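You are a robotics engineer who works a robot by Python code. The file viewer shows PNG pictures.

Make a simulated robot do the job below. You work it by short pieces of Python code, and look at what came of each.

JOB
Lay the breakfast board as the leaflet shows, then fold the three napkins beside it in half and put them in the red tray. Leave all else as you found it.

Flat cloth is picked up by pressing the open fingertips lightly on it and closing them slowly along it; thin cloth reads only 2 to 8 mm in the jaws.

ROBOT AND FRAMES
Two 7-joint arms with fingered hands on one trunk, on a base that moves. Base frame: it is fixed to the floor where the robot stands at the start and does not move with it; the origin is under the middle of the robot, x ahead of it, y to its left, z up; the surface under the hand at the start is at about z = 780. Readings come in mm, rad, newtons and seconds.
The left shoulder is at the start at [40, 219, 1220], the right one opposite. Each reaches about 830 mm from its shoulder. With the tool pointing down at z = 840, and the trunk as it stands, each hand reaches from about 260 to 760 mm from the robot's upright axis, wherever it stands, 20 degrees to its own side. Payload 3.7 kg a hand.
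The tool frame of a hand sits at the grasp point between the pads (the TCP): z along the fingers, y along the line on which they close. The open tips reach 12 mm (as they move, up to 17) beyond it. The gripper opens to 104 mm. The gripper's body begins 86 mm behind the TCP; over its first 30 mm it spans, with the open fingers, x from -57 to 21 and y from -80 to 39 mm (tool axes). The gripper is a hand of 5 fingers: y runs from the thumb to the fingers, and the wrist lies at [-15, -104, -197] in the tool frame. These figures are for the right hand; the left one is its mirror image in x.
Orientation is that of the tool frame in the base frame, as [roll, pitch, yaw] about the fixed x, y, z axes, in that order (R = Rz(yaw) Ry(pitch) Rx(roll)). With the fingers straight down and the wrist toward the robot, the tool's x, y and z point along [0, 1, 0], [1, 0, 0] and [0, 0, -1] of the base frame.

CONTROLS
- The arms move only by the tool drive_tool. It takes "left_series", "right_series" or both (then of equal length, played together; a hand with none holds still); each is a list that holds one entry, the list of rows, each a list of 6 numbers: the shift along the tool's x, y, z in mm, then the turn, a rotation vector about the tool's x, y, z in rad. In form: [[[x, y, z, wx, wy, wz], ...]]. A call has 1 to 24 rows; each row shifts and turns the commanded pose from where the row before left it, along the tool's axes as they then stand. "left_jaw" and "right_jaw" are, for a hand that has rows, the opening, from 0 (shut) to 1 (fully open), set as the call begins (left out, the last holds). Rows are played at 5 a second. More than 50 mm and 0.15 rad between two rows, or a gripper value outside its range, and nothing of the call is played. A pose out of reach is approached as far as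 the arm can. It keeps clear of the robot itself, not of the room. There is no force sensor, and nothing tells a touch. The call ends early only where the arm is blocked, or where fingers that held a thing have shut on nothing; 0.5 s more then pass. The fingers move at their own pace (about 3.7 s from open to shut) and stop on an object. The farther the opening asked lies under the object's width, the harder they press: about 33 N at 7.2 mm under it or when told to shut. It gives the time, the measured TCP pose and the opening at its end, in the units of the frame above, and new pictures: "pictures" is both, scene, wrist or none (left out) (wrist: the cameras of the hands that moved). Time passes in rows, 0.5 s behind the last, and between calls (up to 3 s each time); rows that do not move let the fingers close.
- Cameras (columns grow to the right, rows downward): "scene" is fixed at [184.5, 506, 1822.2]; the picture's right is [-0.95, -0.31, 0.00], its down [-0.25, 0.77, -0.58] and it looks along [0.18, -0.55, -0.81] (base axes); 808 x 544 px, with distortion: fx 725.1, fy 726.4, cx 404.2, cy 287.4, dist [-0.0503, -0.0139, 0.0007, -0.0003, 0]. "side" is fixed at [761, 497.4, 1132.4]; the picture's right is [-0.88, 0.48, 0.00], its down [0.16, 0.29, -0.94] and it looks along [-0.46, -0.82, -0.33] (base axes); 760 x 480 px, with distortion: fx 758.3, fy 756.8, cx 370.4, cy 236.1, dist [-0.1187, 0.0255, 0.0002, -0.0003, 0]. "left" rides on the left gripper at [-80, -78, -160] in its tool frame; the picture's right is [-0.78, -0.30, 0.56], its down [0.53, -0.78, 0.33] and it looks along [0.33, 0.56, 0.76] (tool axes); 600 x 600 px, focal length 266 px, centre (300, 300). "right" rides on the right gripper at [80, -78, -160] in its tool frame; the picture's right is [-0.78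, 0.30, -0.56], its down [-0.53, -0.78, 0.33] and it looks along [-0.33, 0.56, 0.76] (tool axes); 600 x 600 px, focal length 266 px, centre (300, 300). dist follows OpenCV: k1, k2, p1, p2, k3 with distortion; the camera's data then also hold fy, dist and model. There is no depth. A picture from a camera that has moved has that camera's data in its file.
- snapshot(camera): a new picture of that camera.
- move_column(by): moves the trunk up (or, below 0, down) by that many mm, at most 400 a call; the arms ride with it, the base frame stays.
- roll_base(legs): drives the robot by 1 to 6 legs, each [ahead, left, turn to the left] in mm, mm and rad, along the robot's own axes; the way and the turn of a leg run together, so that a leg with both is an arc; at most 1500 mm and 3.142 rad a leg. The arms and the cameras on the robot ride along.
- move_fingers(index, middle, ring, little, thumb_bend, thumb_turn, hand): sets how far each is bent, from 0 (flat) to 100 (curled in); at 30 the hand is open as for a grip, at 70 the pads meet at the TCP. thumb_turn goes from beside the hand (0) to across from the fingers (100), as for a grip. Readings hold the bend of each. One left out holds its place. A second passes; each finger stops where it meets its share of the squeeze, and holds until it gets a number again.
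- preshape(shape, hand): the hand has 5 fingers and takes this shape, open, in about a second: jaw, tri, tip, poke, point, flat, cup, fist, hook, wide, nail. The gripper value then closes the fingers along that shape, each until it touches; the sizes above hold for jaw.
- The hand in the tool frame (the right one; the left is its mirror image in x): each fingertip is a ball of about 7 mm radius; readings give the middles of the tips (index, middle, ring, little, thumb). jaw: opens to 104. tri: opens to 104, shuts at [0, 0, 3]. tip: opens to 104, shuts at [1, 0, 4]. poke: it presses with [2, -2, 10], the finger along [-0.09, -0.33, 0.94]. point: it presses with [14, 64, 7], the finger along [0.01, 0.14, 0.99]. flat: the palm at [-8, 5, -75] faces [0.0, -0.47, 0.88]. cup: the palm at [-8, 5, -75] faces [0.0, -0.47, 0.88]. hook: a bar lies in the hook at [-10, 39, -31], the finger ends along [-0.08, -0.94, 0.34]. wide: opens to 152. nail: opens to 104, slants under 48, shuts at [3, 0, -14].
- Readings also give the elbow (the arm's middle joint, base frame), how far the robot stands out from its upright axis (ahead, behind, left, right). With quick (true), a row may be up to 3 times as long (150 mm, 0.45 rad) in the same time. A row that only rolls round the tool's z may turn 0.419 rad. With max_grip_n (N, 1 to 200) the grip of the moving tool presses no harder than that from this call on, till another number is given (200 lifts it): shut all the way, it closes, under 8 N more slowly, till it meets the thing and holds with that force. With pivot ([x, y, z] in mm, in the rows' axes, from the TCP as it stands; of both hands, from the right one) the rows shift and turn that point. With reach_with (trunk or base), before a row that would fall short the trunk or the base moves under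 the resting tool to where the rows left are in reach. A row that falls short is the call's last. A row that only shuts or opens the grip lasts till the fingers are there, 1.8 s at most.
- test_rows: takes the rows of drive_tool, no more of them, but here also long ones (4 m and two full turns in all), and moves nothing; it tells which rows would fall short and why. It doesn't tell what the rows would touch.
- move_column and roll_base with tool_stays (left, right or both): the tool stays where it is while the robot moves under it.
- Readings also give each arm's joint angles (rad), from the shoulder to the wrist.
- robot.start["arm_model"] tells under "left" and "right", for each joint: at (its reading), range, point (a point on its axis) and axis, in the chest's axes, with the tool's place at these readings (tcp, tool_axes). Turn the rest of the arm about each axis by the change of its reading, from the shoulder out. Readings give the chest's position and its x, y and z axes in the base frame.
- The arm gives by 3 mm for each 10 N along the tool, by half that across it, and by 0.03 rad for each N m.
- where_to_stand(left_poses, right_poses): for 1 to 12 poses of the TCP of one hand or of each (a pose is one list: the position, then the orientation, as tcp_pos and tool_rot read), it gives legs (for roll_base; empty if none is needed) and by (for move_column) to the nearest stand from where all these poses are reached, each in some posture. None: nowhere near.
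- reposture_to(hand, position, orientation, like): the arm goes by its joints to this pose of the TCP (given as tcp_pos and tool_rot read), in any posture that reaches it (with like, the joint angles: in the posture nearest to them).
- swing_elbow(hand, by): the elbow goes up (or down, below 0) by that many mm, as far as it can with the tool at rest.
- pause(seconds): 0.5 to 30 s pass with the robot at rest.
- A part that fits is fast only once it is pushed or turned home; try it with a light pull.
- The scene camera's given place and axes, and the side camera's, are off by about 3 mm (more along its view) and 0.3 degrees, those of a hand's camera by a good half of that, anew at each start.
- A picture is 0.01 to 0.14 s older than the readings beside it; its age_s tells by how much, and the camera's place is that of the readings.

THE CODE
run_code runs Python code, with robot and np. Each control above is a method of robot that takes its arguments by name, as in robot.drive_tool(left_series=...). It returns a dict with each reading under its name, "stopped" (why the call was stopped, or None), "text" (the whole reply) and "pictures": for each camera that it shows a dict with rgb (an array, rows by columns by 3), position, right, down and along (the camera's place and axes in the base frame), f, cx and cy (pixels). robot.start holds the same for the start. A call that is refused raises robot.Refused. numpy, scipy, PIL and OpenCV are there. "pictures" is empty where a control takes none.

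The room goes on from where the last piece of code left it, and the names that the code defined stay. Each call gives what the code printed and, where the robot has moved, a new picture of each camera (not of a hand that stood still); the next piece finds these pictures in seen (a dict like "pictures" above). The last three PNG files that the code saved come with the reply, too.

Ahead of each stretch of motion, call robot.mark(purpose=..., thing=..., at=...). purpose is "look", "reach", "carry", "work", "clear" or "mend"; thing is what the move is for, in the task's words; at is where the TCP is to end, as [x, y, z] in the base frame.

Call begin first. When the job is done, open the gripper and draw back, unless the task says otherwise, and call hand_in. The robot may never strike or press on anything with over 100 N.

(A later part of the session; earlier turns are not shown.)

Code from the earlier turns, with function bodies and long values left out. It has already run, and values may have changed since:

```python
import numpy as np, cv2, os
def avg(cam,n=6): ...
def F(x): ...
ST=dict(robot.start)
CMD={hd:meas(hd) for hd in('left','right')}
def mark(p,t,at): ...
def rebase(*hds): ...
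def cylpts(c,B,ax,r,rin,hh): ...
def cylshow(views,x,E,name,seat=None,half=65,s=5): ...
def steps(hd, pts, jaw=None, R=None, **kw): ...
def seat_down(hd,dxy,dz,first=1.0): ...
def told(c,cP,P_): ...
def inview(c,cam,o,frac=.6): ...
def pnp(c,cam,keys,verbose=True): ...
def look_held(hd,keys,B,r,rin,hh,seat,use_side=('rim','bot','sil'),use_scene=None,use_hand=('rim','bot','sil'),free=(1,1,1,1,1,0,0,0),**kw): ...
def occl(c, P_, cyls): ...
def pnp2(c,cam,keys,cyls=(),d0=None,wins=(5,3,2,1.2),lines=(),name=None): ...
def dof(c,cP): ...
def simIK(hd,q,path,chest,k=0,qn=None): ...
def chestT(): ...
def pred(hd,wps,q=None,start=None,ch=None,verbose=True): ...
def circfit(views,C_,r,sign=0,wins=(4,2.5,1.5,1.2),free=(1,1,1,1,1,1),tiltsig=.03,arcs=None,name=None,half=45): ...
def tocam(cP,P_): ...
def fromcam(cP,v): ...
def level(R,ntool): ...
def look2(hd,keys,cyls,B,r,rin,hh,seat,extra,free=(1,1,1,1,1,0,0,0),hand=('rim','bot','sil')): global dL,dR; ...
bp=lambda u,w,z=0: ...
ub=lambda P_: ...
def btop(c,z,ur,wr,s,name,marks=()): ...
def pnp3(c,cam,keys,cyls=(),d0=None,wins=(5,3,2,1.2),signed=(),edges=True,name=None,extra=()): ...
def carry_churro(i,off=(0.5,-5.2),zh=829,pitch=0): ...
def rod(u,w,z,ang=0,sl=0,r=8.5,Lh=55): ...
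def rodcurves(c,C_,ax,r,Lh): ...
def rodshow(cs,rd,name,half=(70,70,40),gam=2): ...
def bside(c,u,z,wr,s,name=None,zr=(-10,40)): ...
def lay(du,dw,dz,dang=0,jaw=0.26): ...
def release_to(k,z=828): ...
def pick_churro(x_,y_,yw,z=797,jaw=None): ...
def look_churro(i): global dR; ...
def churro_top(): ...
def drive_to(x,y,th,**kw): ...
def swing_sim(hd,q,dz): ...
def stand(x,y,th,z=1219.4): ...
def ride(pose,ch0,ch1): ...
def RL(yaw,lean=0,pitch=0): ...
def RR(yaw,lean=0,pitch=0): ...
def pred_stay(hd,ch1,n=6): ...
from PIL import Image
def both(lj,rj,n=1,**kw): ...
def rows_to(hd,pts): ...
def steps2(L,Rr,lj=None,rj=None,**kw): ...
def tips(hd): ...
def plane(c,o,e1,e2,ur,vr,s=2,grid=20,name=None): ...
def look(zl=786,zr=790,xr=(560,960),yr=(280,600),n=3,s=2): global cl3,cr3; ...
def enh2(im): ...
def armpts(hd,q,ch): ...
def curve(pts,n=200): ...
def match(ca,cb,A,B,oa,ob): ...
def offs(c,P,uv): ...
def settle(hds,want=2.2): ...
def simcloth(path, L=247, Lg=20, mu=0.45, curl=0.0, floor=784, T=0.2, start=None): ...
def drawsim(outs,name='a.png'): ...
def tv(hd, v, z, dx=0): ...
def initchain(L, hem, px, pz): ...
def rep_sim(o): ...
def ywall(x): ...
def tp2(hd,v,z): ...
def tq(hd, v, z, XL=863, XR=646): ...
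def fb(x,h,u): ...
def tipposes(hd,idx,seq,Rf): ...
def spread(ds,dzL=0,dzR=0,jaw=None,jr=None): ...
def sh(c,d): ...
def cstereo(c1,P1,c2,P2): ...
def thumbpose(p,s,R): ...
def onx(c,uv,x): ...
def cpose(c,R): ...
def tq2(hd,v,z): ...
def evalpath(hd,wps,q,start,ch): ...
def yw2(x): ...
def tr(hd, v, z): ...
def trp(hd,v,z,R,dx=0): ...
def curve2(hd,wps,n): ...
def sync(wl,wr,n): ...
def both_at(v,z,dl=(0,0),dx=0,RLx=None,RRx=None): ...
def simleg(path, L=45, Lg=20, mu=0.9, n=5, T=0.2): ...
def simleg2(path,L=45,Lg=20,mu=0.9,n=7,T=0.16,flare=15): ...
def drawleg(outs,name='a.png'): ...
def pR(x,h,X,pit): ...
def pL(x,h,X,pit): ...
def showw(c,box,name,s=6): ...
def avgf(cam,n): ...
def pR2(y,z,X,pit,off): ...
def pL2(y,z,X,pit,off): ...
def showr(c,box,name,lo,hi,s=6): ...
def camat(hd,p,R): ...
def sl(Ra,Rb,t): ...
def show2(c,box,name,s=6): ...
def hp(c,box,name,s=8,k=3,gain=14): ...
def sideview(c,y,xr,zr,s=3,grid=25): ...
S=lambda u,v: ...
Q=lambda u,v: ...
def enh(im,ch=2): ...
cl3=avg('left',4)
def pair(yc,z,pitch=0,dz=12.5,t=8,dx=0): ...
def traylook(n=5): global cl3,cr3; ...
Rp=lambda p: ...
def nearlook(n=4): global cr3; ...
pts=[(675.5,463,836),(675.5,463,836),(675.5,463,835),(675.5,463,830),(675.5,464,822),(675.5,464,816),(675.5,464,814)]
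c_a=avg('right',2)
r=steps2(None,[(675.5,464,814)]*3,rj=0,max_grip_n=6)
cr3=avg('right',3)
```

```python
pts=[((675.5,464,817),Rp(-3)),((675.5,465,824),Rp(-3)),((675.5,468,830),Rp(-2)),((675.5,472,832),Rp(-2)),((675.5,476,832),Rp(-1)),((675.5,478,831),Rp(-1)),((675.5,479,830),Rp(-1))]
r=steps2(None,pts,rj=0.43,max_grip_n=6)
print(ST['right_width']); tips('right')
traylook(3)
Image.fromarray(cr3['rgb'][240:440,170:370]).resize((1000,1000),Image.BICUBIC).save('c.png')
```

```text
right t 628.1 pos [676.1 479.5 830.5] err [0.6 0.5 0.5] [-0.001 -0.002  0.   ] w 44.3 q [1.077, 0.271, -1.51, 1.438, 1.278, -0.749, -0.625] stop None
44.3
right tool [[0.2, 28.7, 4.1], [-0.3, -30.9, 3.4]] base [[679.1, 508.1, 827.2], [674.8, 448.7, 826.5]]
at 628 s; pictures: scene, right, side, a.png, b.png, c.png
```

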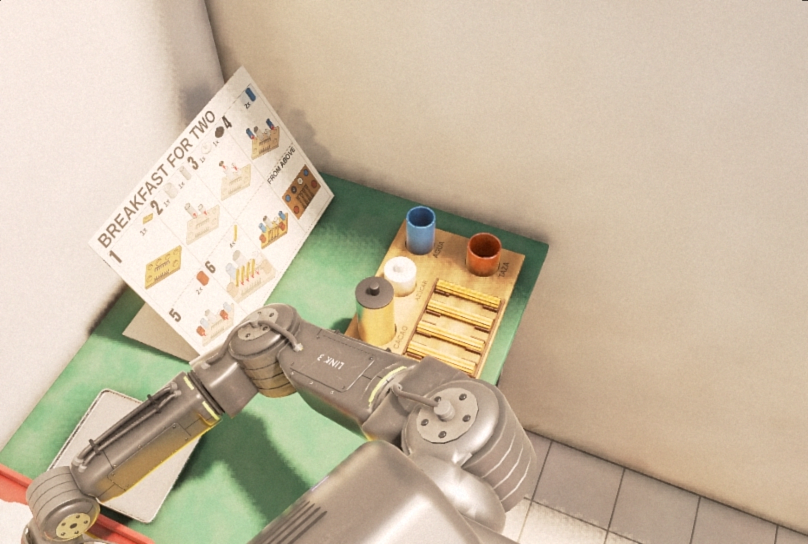

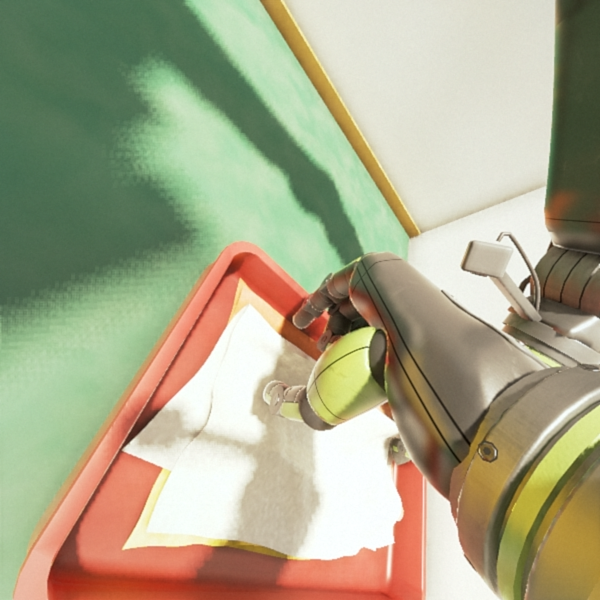

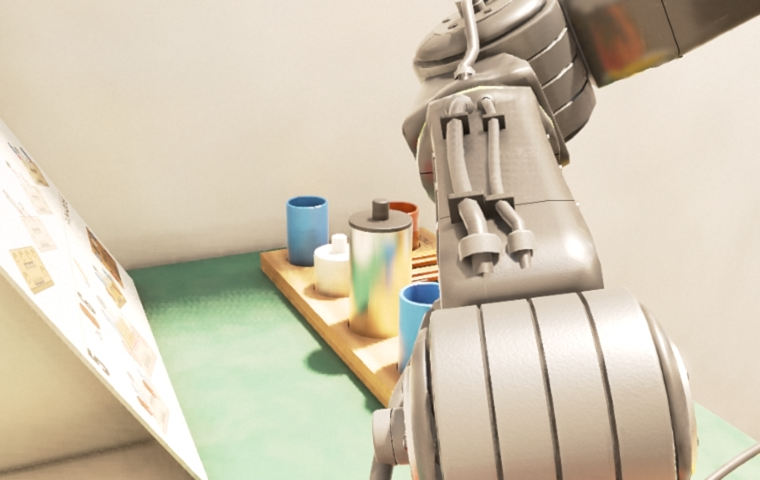

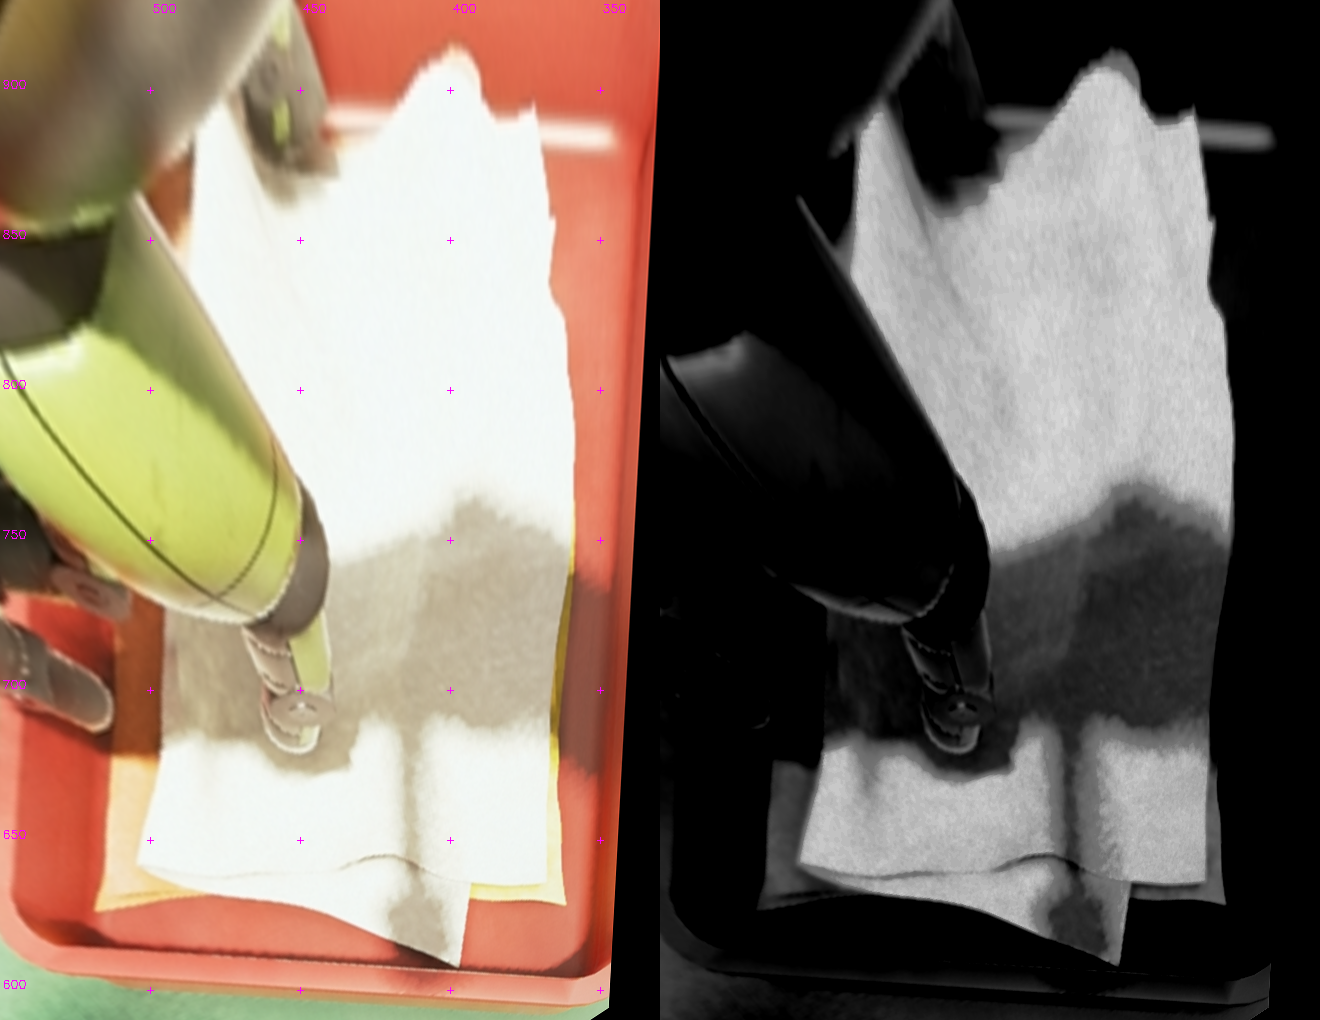

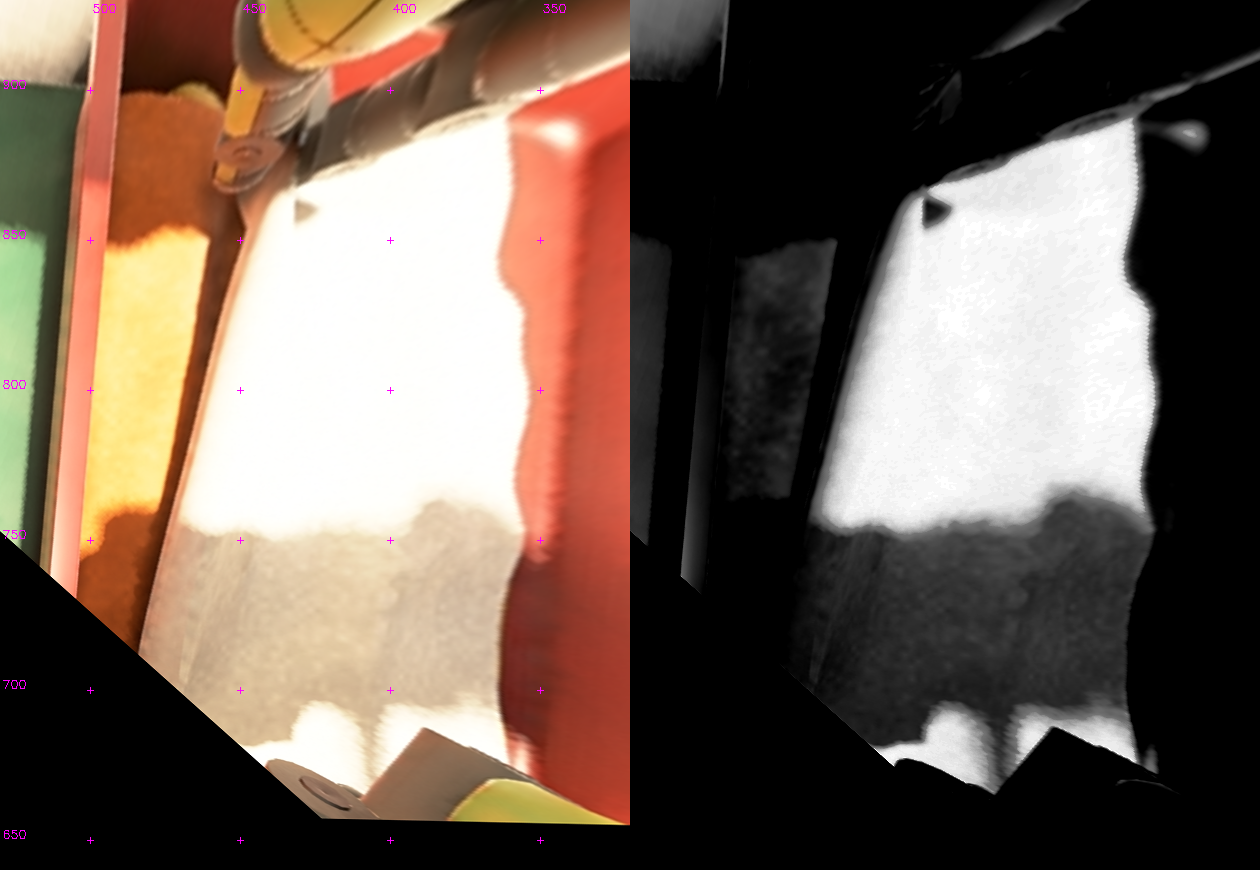

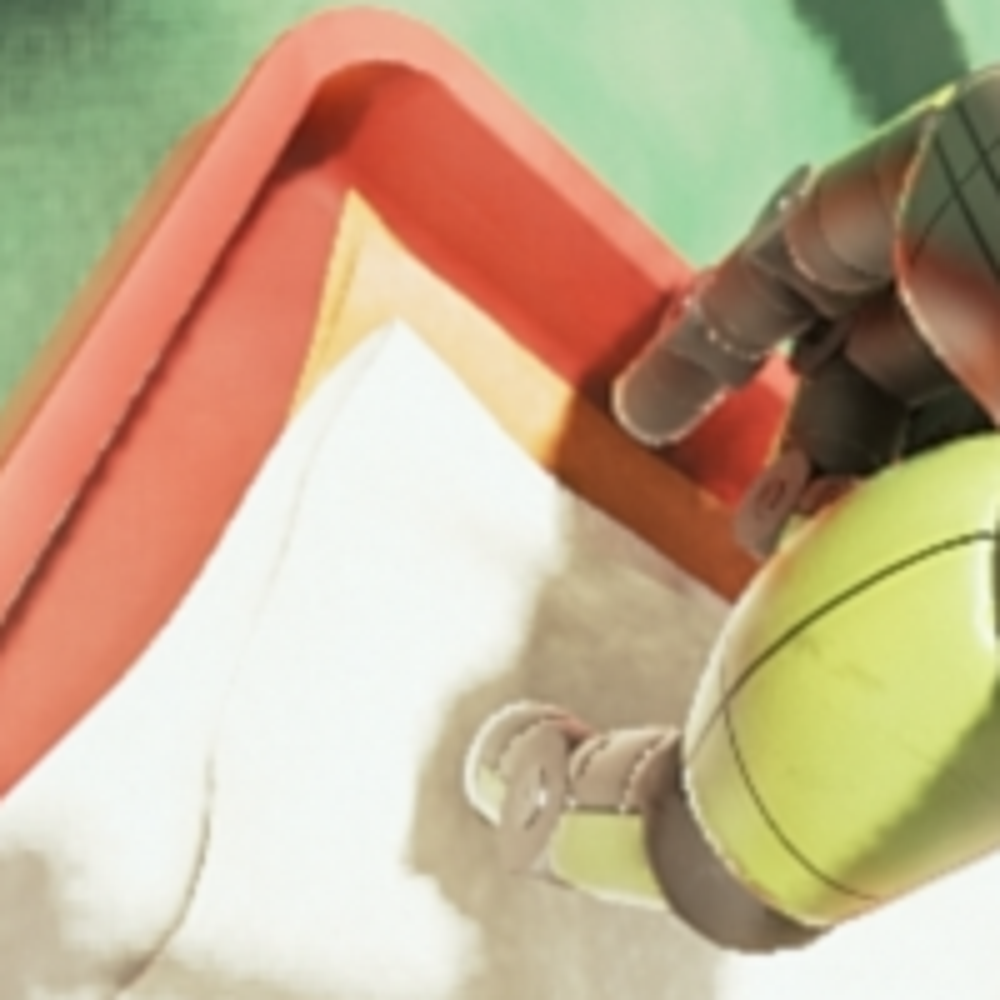

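```python
pts=[((678,480,827),Rp(0)),((679,480.5,820),Rp(0.5)),((679,480.5,813),Rp(1)),((679,480.5,809.5),Rp(1))]
r=steps2(None,pts,rj=0.31,max_grip_n=6)
print(ST['right_width']); tips('right')
c_a=avg('right',2)
pts=[(679,480.5-9*u,809.5) for u in np.linspace(1/6,1,6)]
r=steps2(None,pts,rj=0,max_grip_n=6)
print(ST['right_width']); tips('right')
cr3=avg('right',3)
Image.fromarray(np.hstack([c_a['rgb'][240:440,170:370],cr3['rgb'][240:440,170:370]])).resize((1600,800),Image.BICUBIC).save('a.png')
```

```text
right t 629.2 pos [679.8 480.2 810.2] err [ 0.8 -0.3  0.7] [ 0.004 -0.    -0.002] w 31.5 q [1.059, 0.232, -1.525, 1.368, 1.269, -0.745, -0.651] stop None
31.5
right tool [[0.5, 22.9, 3.9], [0.2, -24.9, 2.6]] base [[682.0, 503.0, 806.1], [678.2, 455.3, 807.8]]
right t 630.9 pos [679.4 471.5 810.4] err [0.4 0.  0.9] [ 0.004 -0.    -0.002] w 0.0 q [1.058, 0.257, -1.52, 1.384, 1.276, -0.747, -0.663] stop None
0.0
right tool [[1.7, 3.8, 4.4], [-0.6, -7.8, 4.1]] base [[679.0, 475.3, 805.7], [680.3, 463.6, 806.6]]
at 631 s; pictures: scene, right, side, a.png
```

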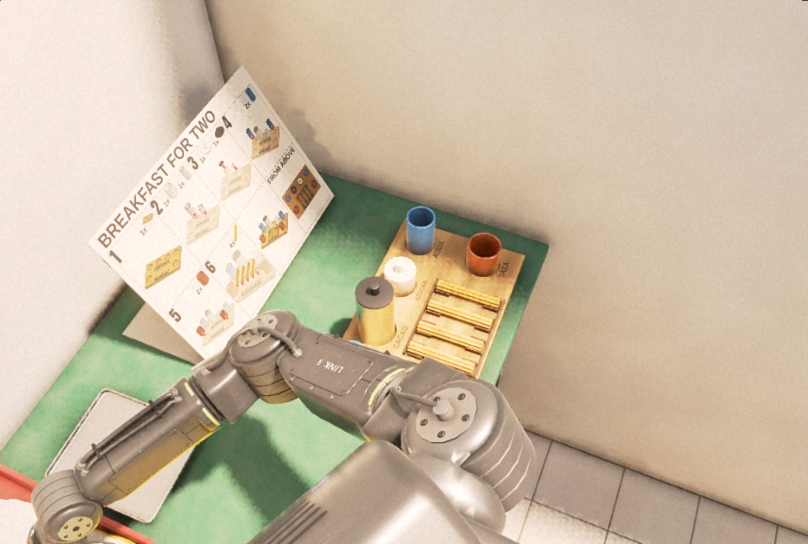

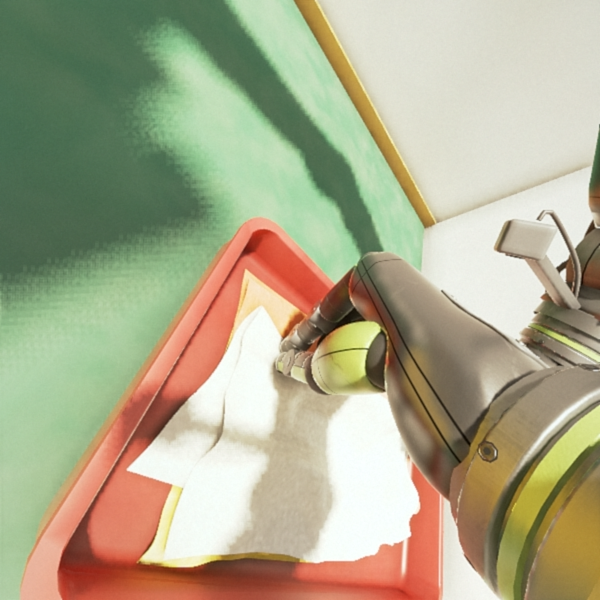

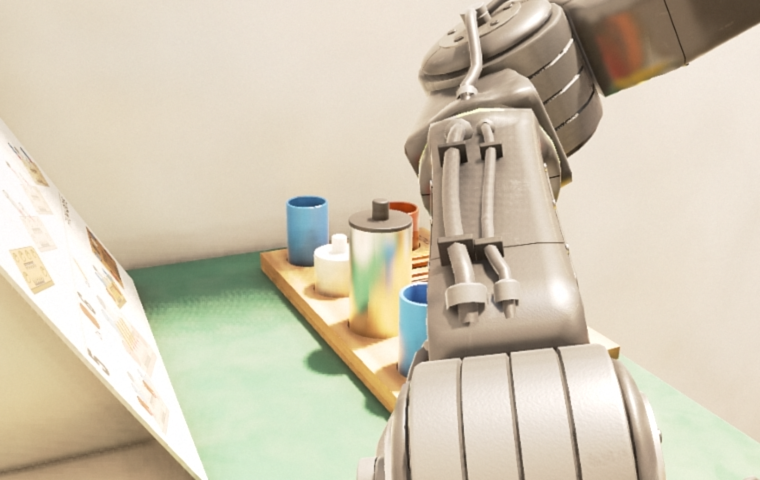

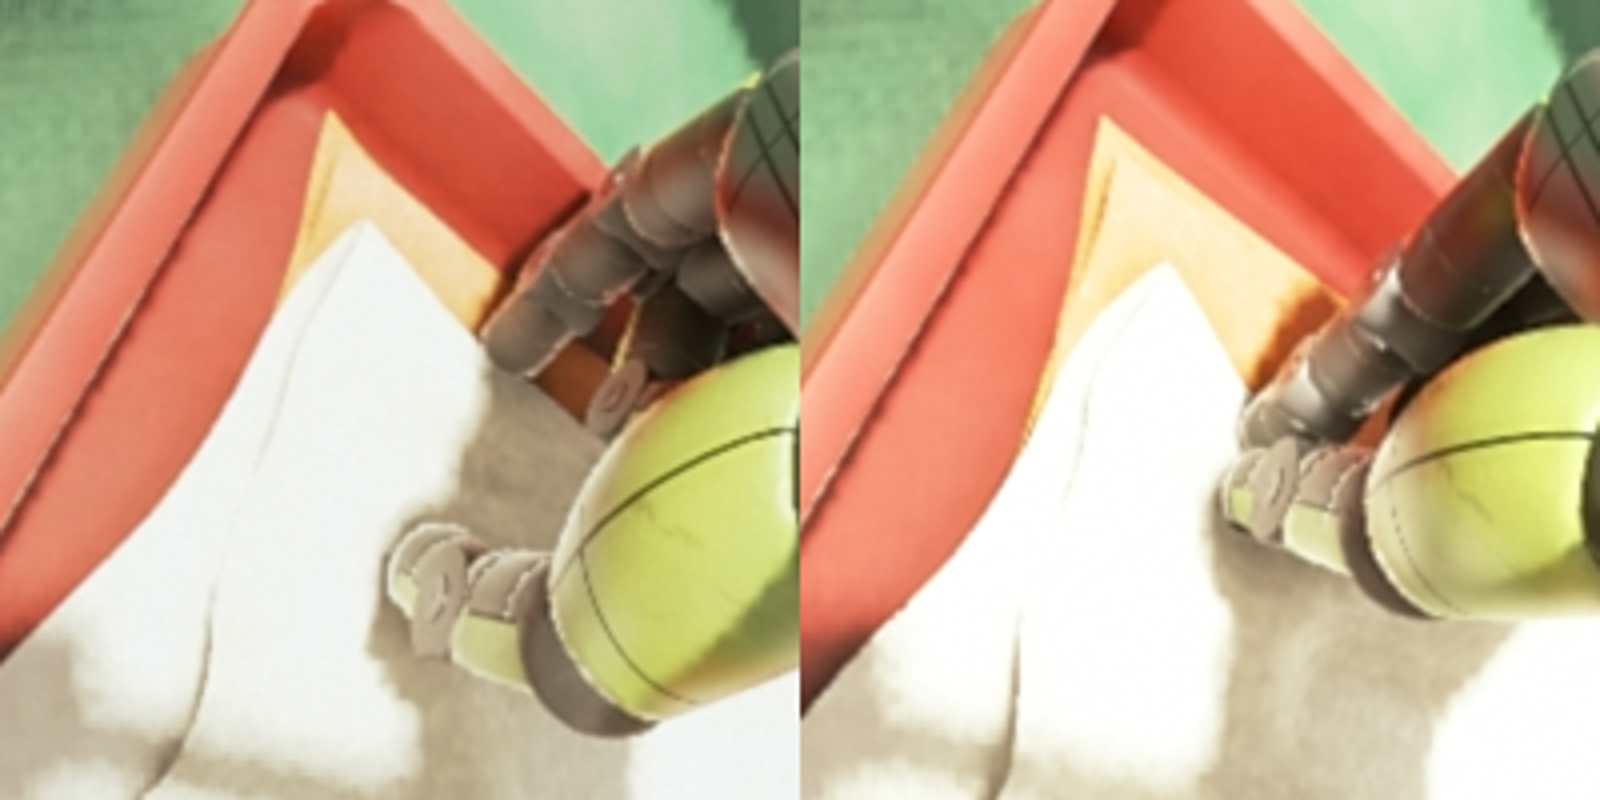

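```python
traylook(5)
cs=avg('scene',4); Image.fromarray(cs['rgb'][400:544,0:200]).resize((1400,1008),Image.BICUBIC).save('c.png')
```

```text
at 631 s; pictures: a.png, b.png, c.png
```

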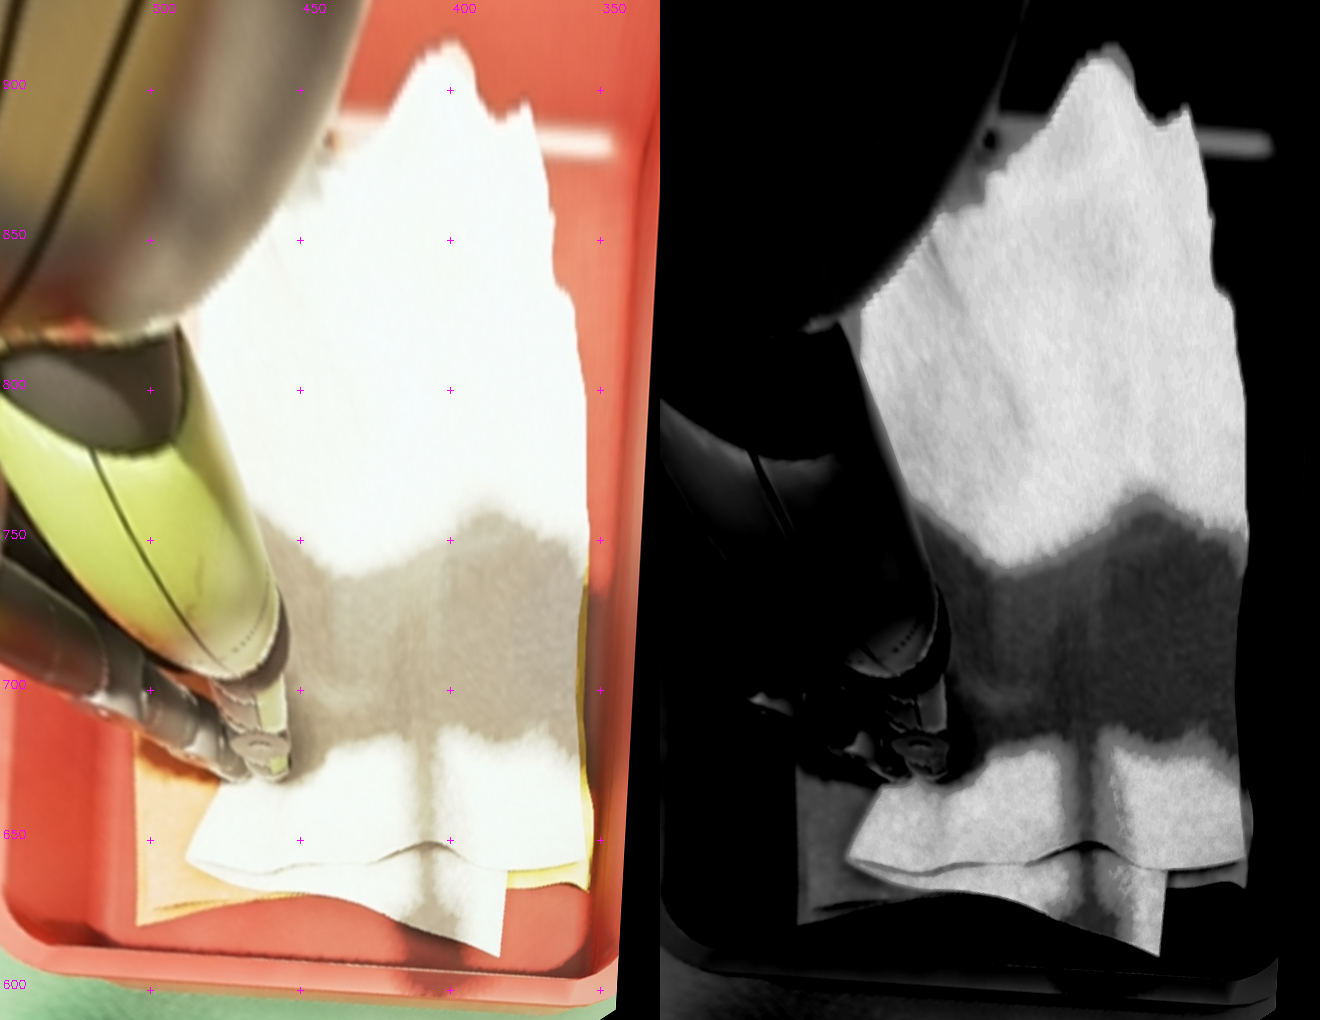

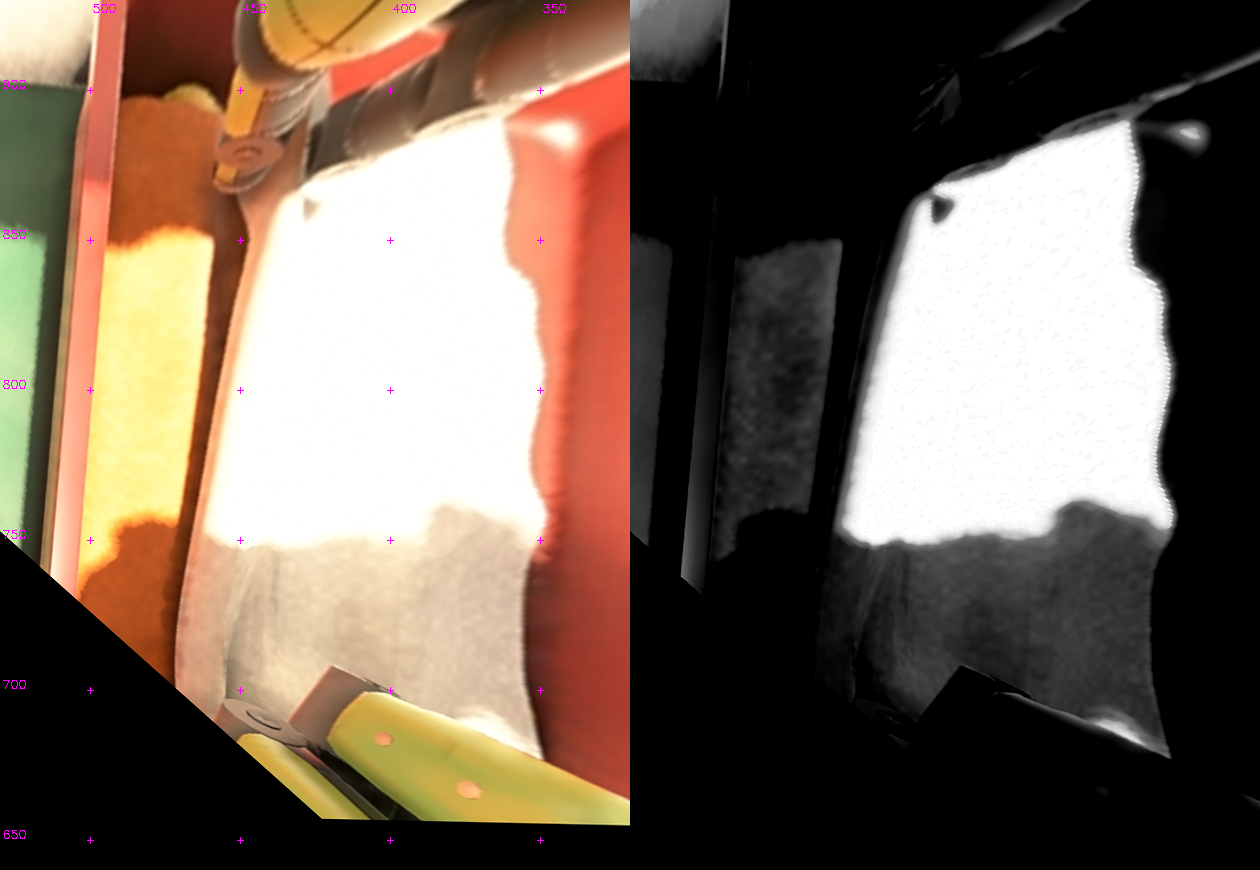

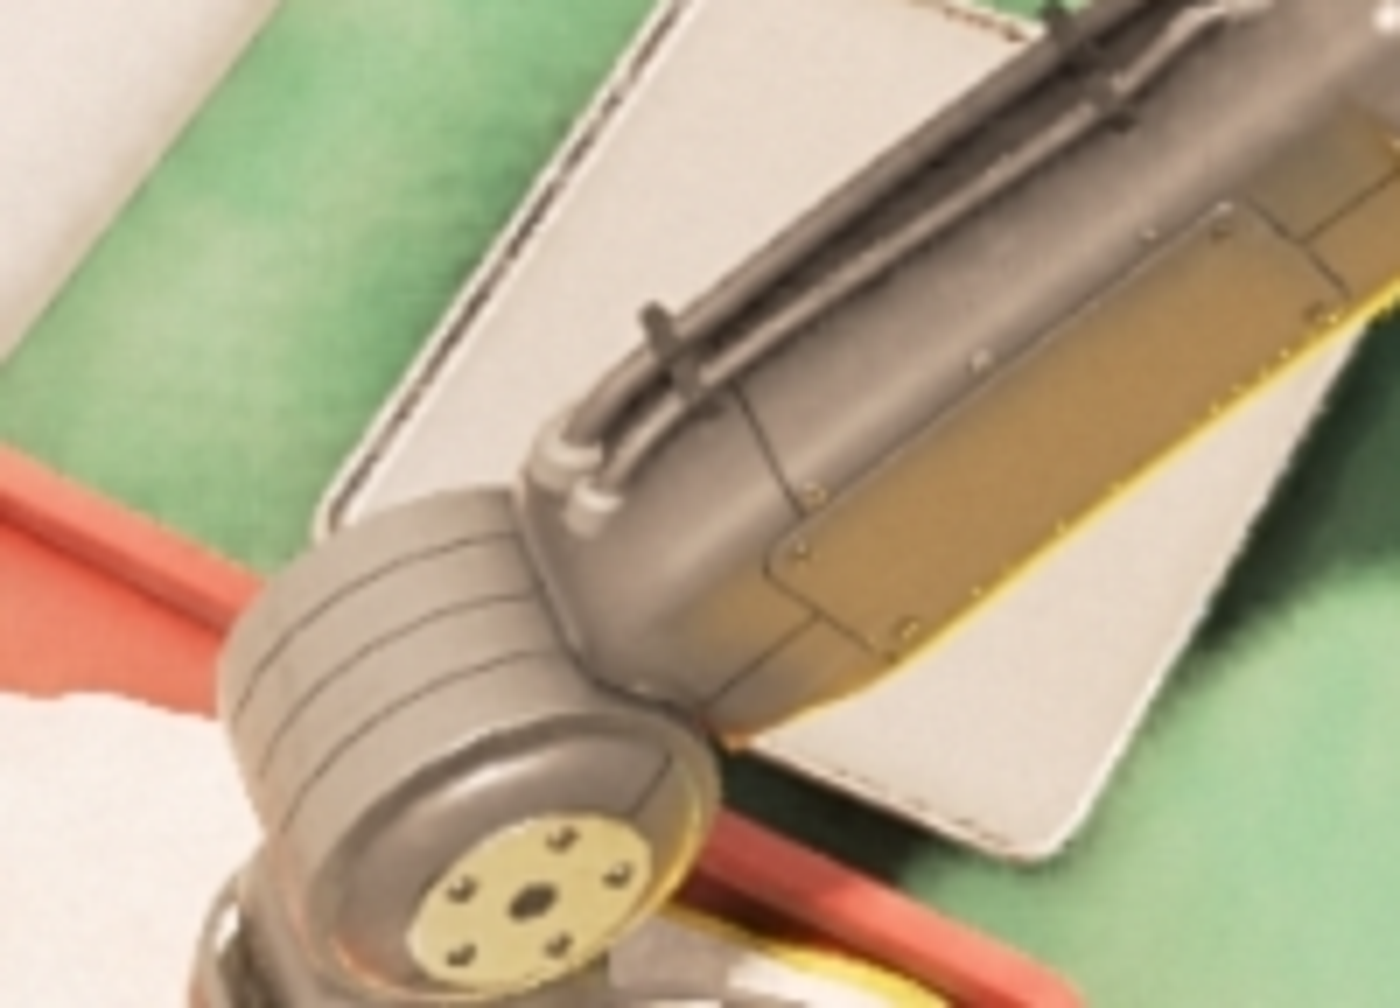

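```python
r=steps2(None,[(679,471,807.5),(679,471,805.8),(679,473.5,805.8),(679,476.5,805.8),(679,479,805.8),(679,480,805.8)])
tips('right')
Rl5=CMD['left'][1]
L=[((866.5,447,815),Rl5),((866.5,446,822),Rl5),((867,443,838),Rl5),((868,438,858),Rl5),((869,433,878),Rl5),((869,429,894),Rl5),((869,427,902),Rl5),((869,426,905),Rl5)]
Rr=[((679,480,812),Rp(1)),((679,480,826),Rp(1)),((680,480,840),Rp(1)),((682,479,850),Rp(1)),((684,478,856),Rp(1)),((686,477,858),Rp(1)),((688,476,858),Rp(1)),((689,476,858),Rp(1))]
r=steps2(L,Rr,rj=0.45)
traylook(3)
```

```text
right t 632.4 pos [679.4 479.8 807. ] err [ 0.4 -0.2  1.2] [ 0.004 -0.    -0.002] w 0.0 q [1.051, 0.232, -1.524, 1.363, 1.264, -0.744, -0.656] stop None
right tool [[2.5, 2.0, 4.4], [-1.2, -6.5, 5.5]] base [[678.1, 481.9, 802.1], [681.3, 473.1, 802.0]]
left t 635.1 pos [868.8 426.7 904.6] err [-0.2  0.7 -0.4] [-0.002 -0.004  0.   ] w 0.0 q [1.23, 0.333, -1.304, 0.85, 1.817, -0.845, -1.356] stop None
right t 635.1 pos [689.4 476.5 858.6] err [0.4 0.5 0.6] [ 0.002 -0.     0.   ] w 46.5 q [1.147, 0.253, -1.499, 1.429, 1.319, -0.817, -0.616] stop None
at 635 s; pictures: scene, right, left, side, a.png, b.png
```

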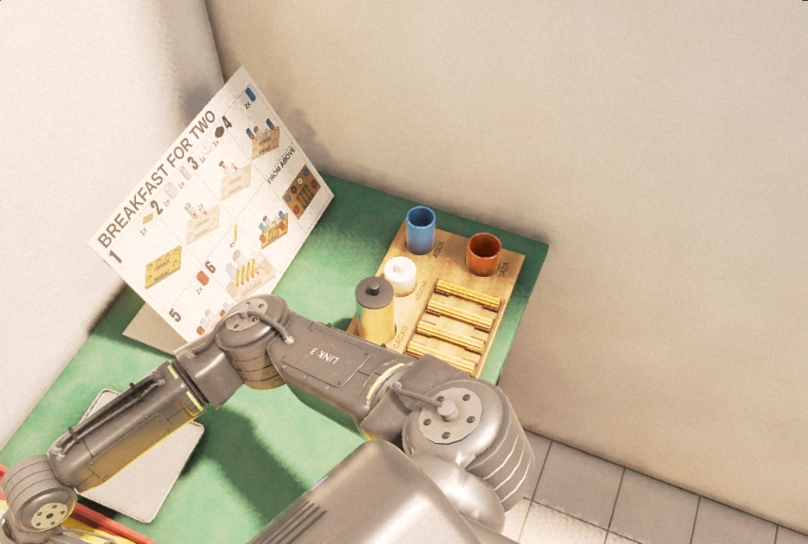

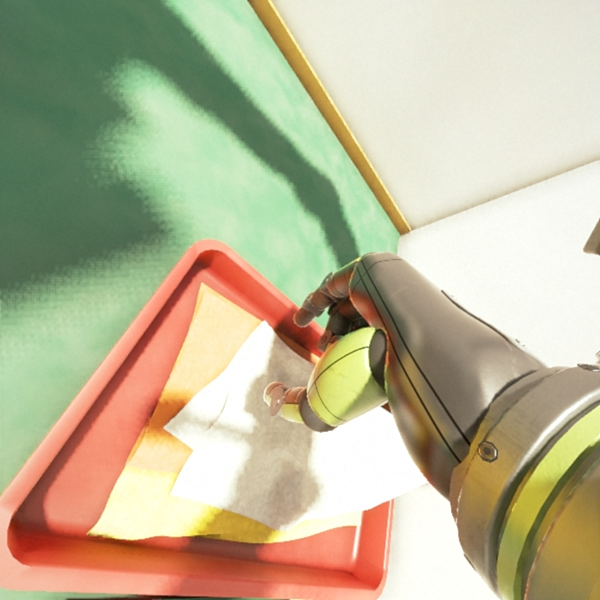

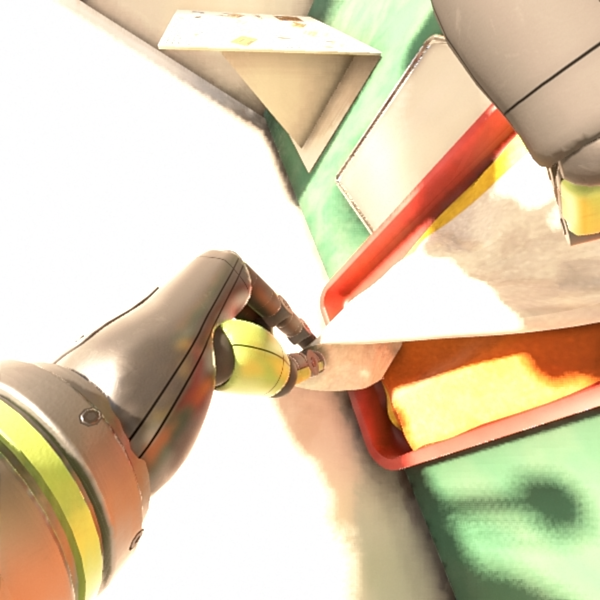

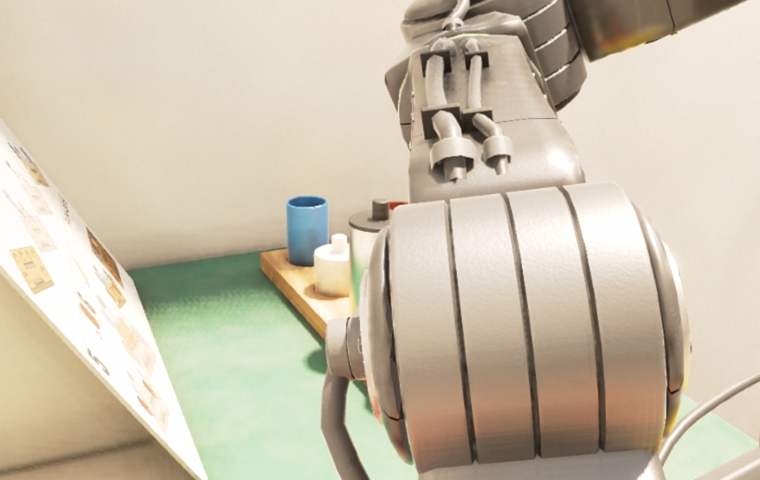

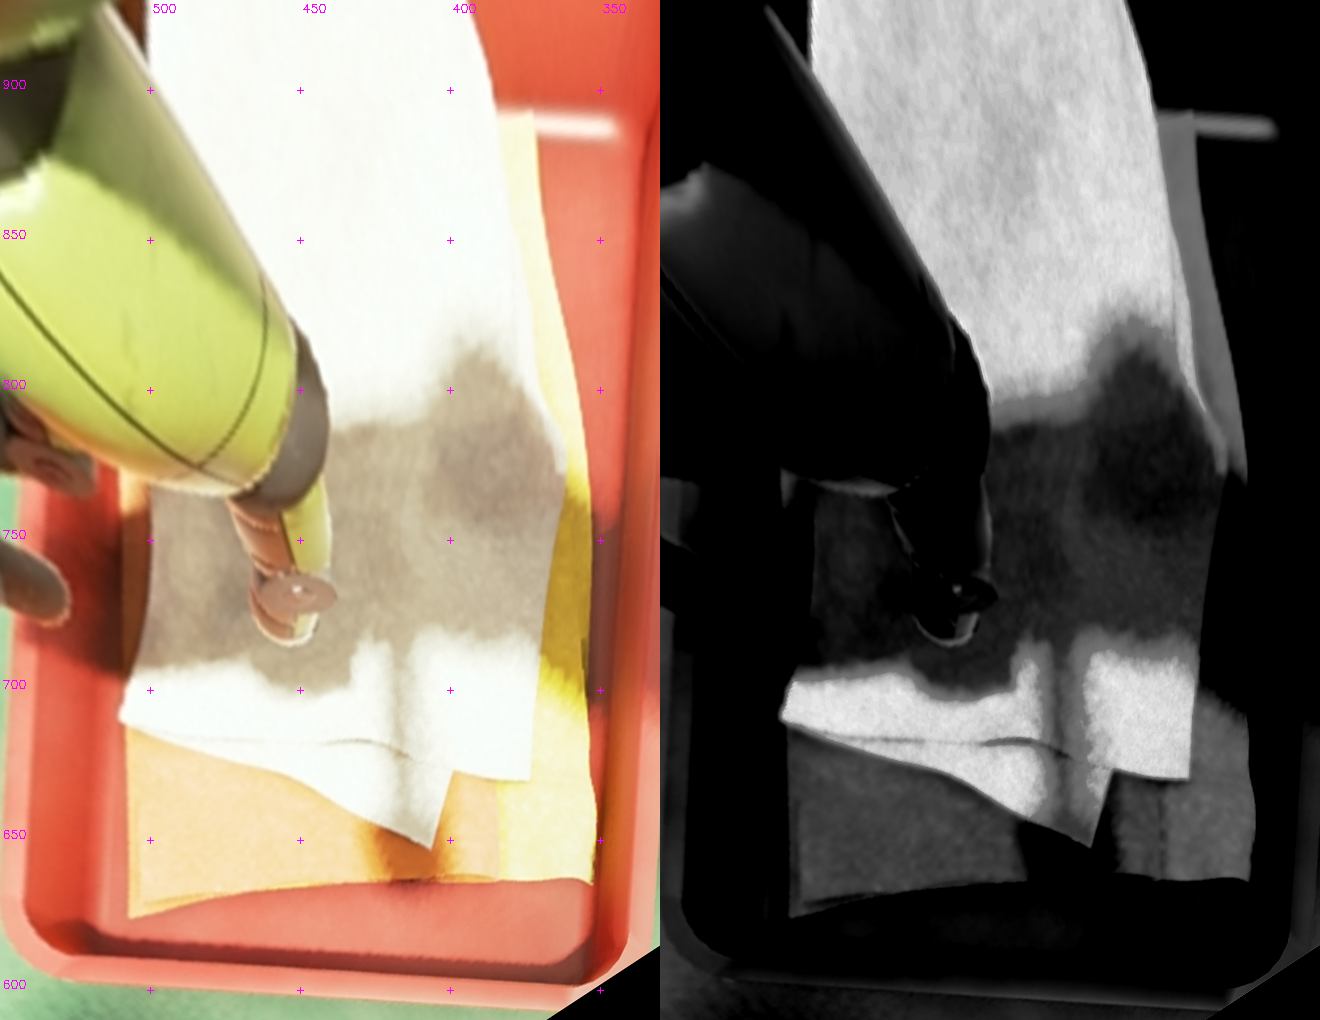

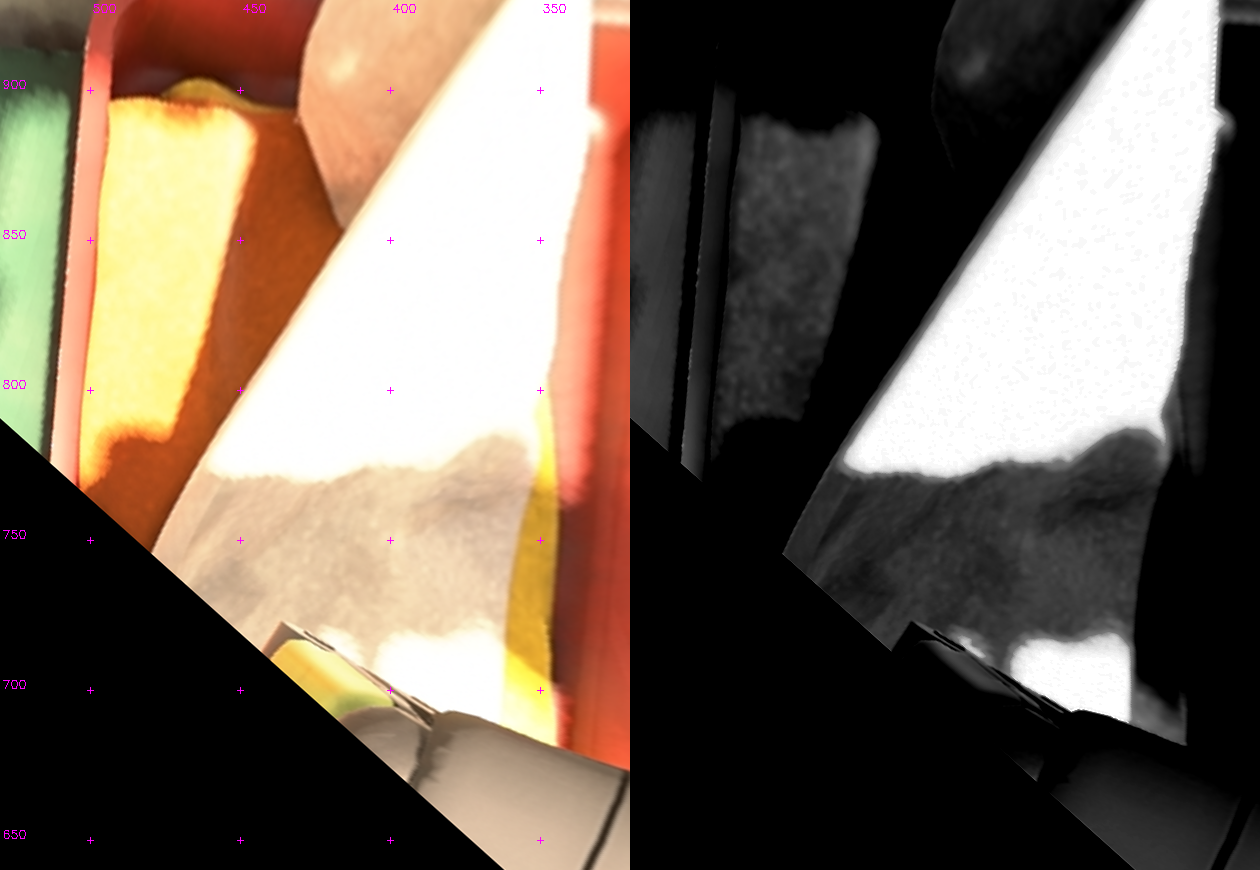

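```python
RL0=RL(-94.5,20,0.5)
wl=[(np.array([835,420,965.]),RL(-94.5,20,4)),(np.array([795,390,1050.]),RL(-94.5,20,2)),(np.array([790,335,1090.]),RL0)]
wr=[(np.array([672,440,905.]),RR(85.5,20,0)),(np.array([650,375,960.]),RR(85.5,35,0)),(np.array([645,340,985.]),RR(85.5,45,0))]
pred('left',wl); pred('right',wr+[(np.array([739,349,907.]),RR(85.5,50,0))])
for hd,w in (('left',wl),('right',wr+[(np.array([739,349,907.]),RR(85.5,50,0))])):
    rows,_=rows_to(hd,[(tuple(p),R) for p,R in w])
    t=robot.test_rows(**{hd+'_series':[rows]}); print(hd,t['text'][:300])
```

```text
[835. 420. 965.] q [ 1.34  0.44 -1.38  1.15  1.71 -0.86 -1.05] elb [ 583.  748. 1154.] ey 712.0 748.0 ez 1121.0 margin j2 0.72 res 0.0
[ 795.  390. 1050.] q [ 1.51  0.45 -1.41  1.35  1.64 -0.95 -0.75] elb [ 590.  748. 1204.] ey 748.0 751.0 ez 1154.0 margin j2 0.85 res 0.0
[ 790.  335. 1090.] q [ 1.6   0.28 -1.41  1.22  1.64 -1.01 -0.68] elb [ 598.  694. 1232.] ey 694.0 748.0 ez 1204.0 margin j2 0.68 res 0.0
[672. 440. 905.] q [ 1.19  0.43 -1.49  1.72  1.18 -0.82 -0.48] elb [ 464.   86. 1111.] ey 86.0 140.0 ez 1092.0 margin j2 0.65 res 0.0
[650. 375. 960.] q [ 1.19  0.72 -1.44  2.08  0.9  -0.8  -0.38] elb [ 411.   16. 1129.] ey 16.0 86.0 ez 1111.0 margin j4 0.44 res 0.0
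[645. 340. 985.] q [ 1.15  0.87 -1.41  2.21  0.74 -0.74 -0.38] elb [ 373.  -14. 1133.] ey -14.0 16.0 ez 1129.0 margin j4 0.30 res 0.0
[739. 349. 907.] q [ 1.06  0.66 -1.47  1.77  0.63 -0.47 -0.51] elb [ 408.   30. 1093.] ey -14.0 30.0 ez 1093.0 margin j4 0.30 res 0.0
left every row is in reach
left fingertips at the last pose, as now bent (base frame): [[789.0, 330.0, 1085.0], [777.0, 339.0, 1148.0], [791.0, 340.0, 1160.0], [801.0, 340.0, 1168.0], [792.0, 344.0, 1086.0]]
right every row is in reach
right fingertips at the last pose, as now bent (base frame): [[744.0, 378.0, 905.0], [707.0, 347.0, 945.0], [713.0, 344.0, 962.0], [714.0, 343.0, 975.0], [739.0, 318.0, 906.0]]
at 635 s; pictures: scene, side
```

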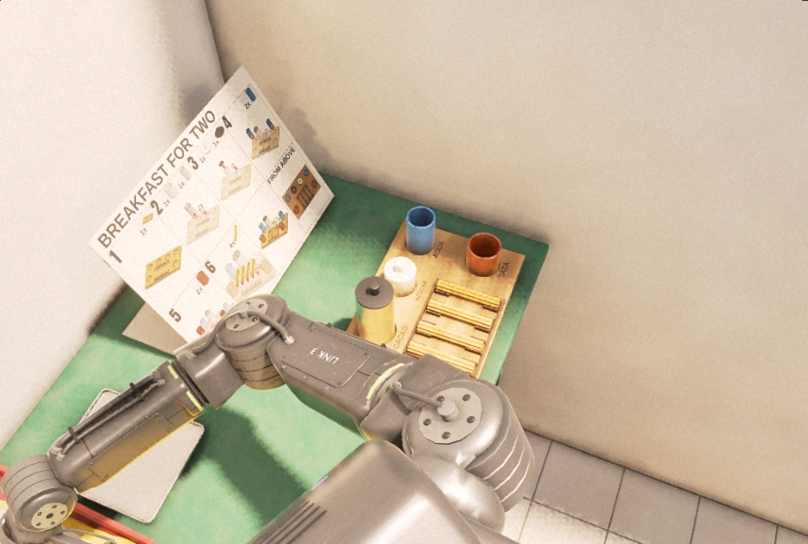

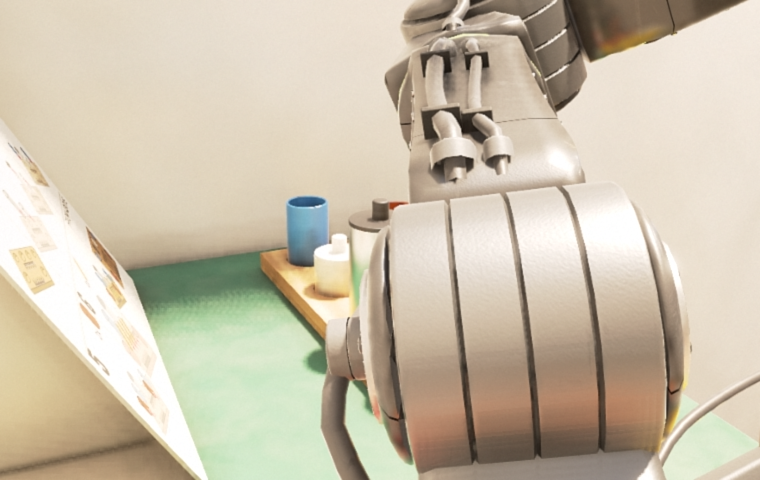

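```python
mark('mend','white napkin',(790,335,1090))
A,B=sync(wl,wr,14)
A=[CMD['left']]*3+A; B=B+[B[-1]]*3
r=steps2([(tuple(p),R) for p,R in A],[(tuple(p),R) for p,R in B],rj=0.6)
robot.pause(seconds=0.8)
cs=avg('scene',4); cl3=avg('left',3); cr3=avg('right',3)
Image.fromarray(cs['rgb'][330:544,0:260]).resize((1300,1070),Image.BICUBIC).save('a.png')
Image.fromarray(np.hstack([sideview(cr3,349,(660,920),(790,1110)),enh(sideview(cr3,349,(660,920),(790,1110),grid=1000))])).save('b.png')
```

```text
left t 639.6 pos [ 789.3  335.4 1090.5] err [-0.7  0.4  0.5] [-0.002 -0.004 -0.   ] w 0.0 q [1.6, 0.288, -1.407, 1.241, 1.628, -1.012, -0.672] stop None
right t 639.6 pos [645.1 339.2 986.3] err [ 0.1 -0.8  1.3] [0.003 0.    0.002] w 61.9 q [1.148, 0.867, -1.396, 2.217, 0.747, -0.749, -0.389] stop None
at 641 s; pictures: scene, right, left, side, a.png, b.png
```

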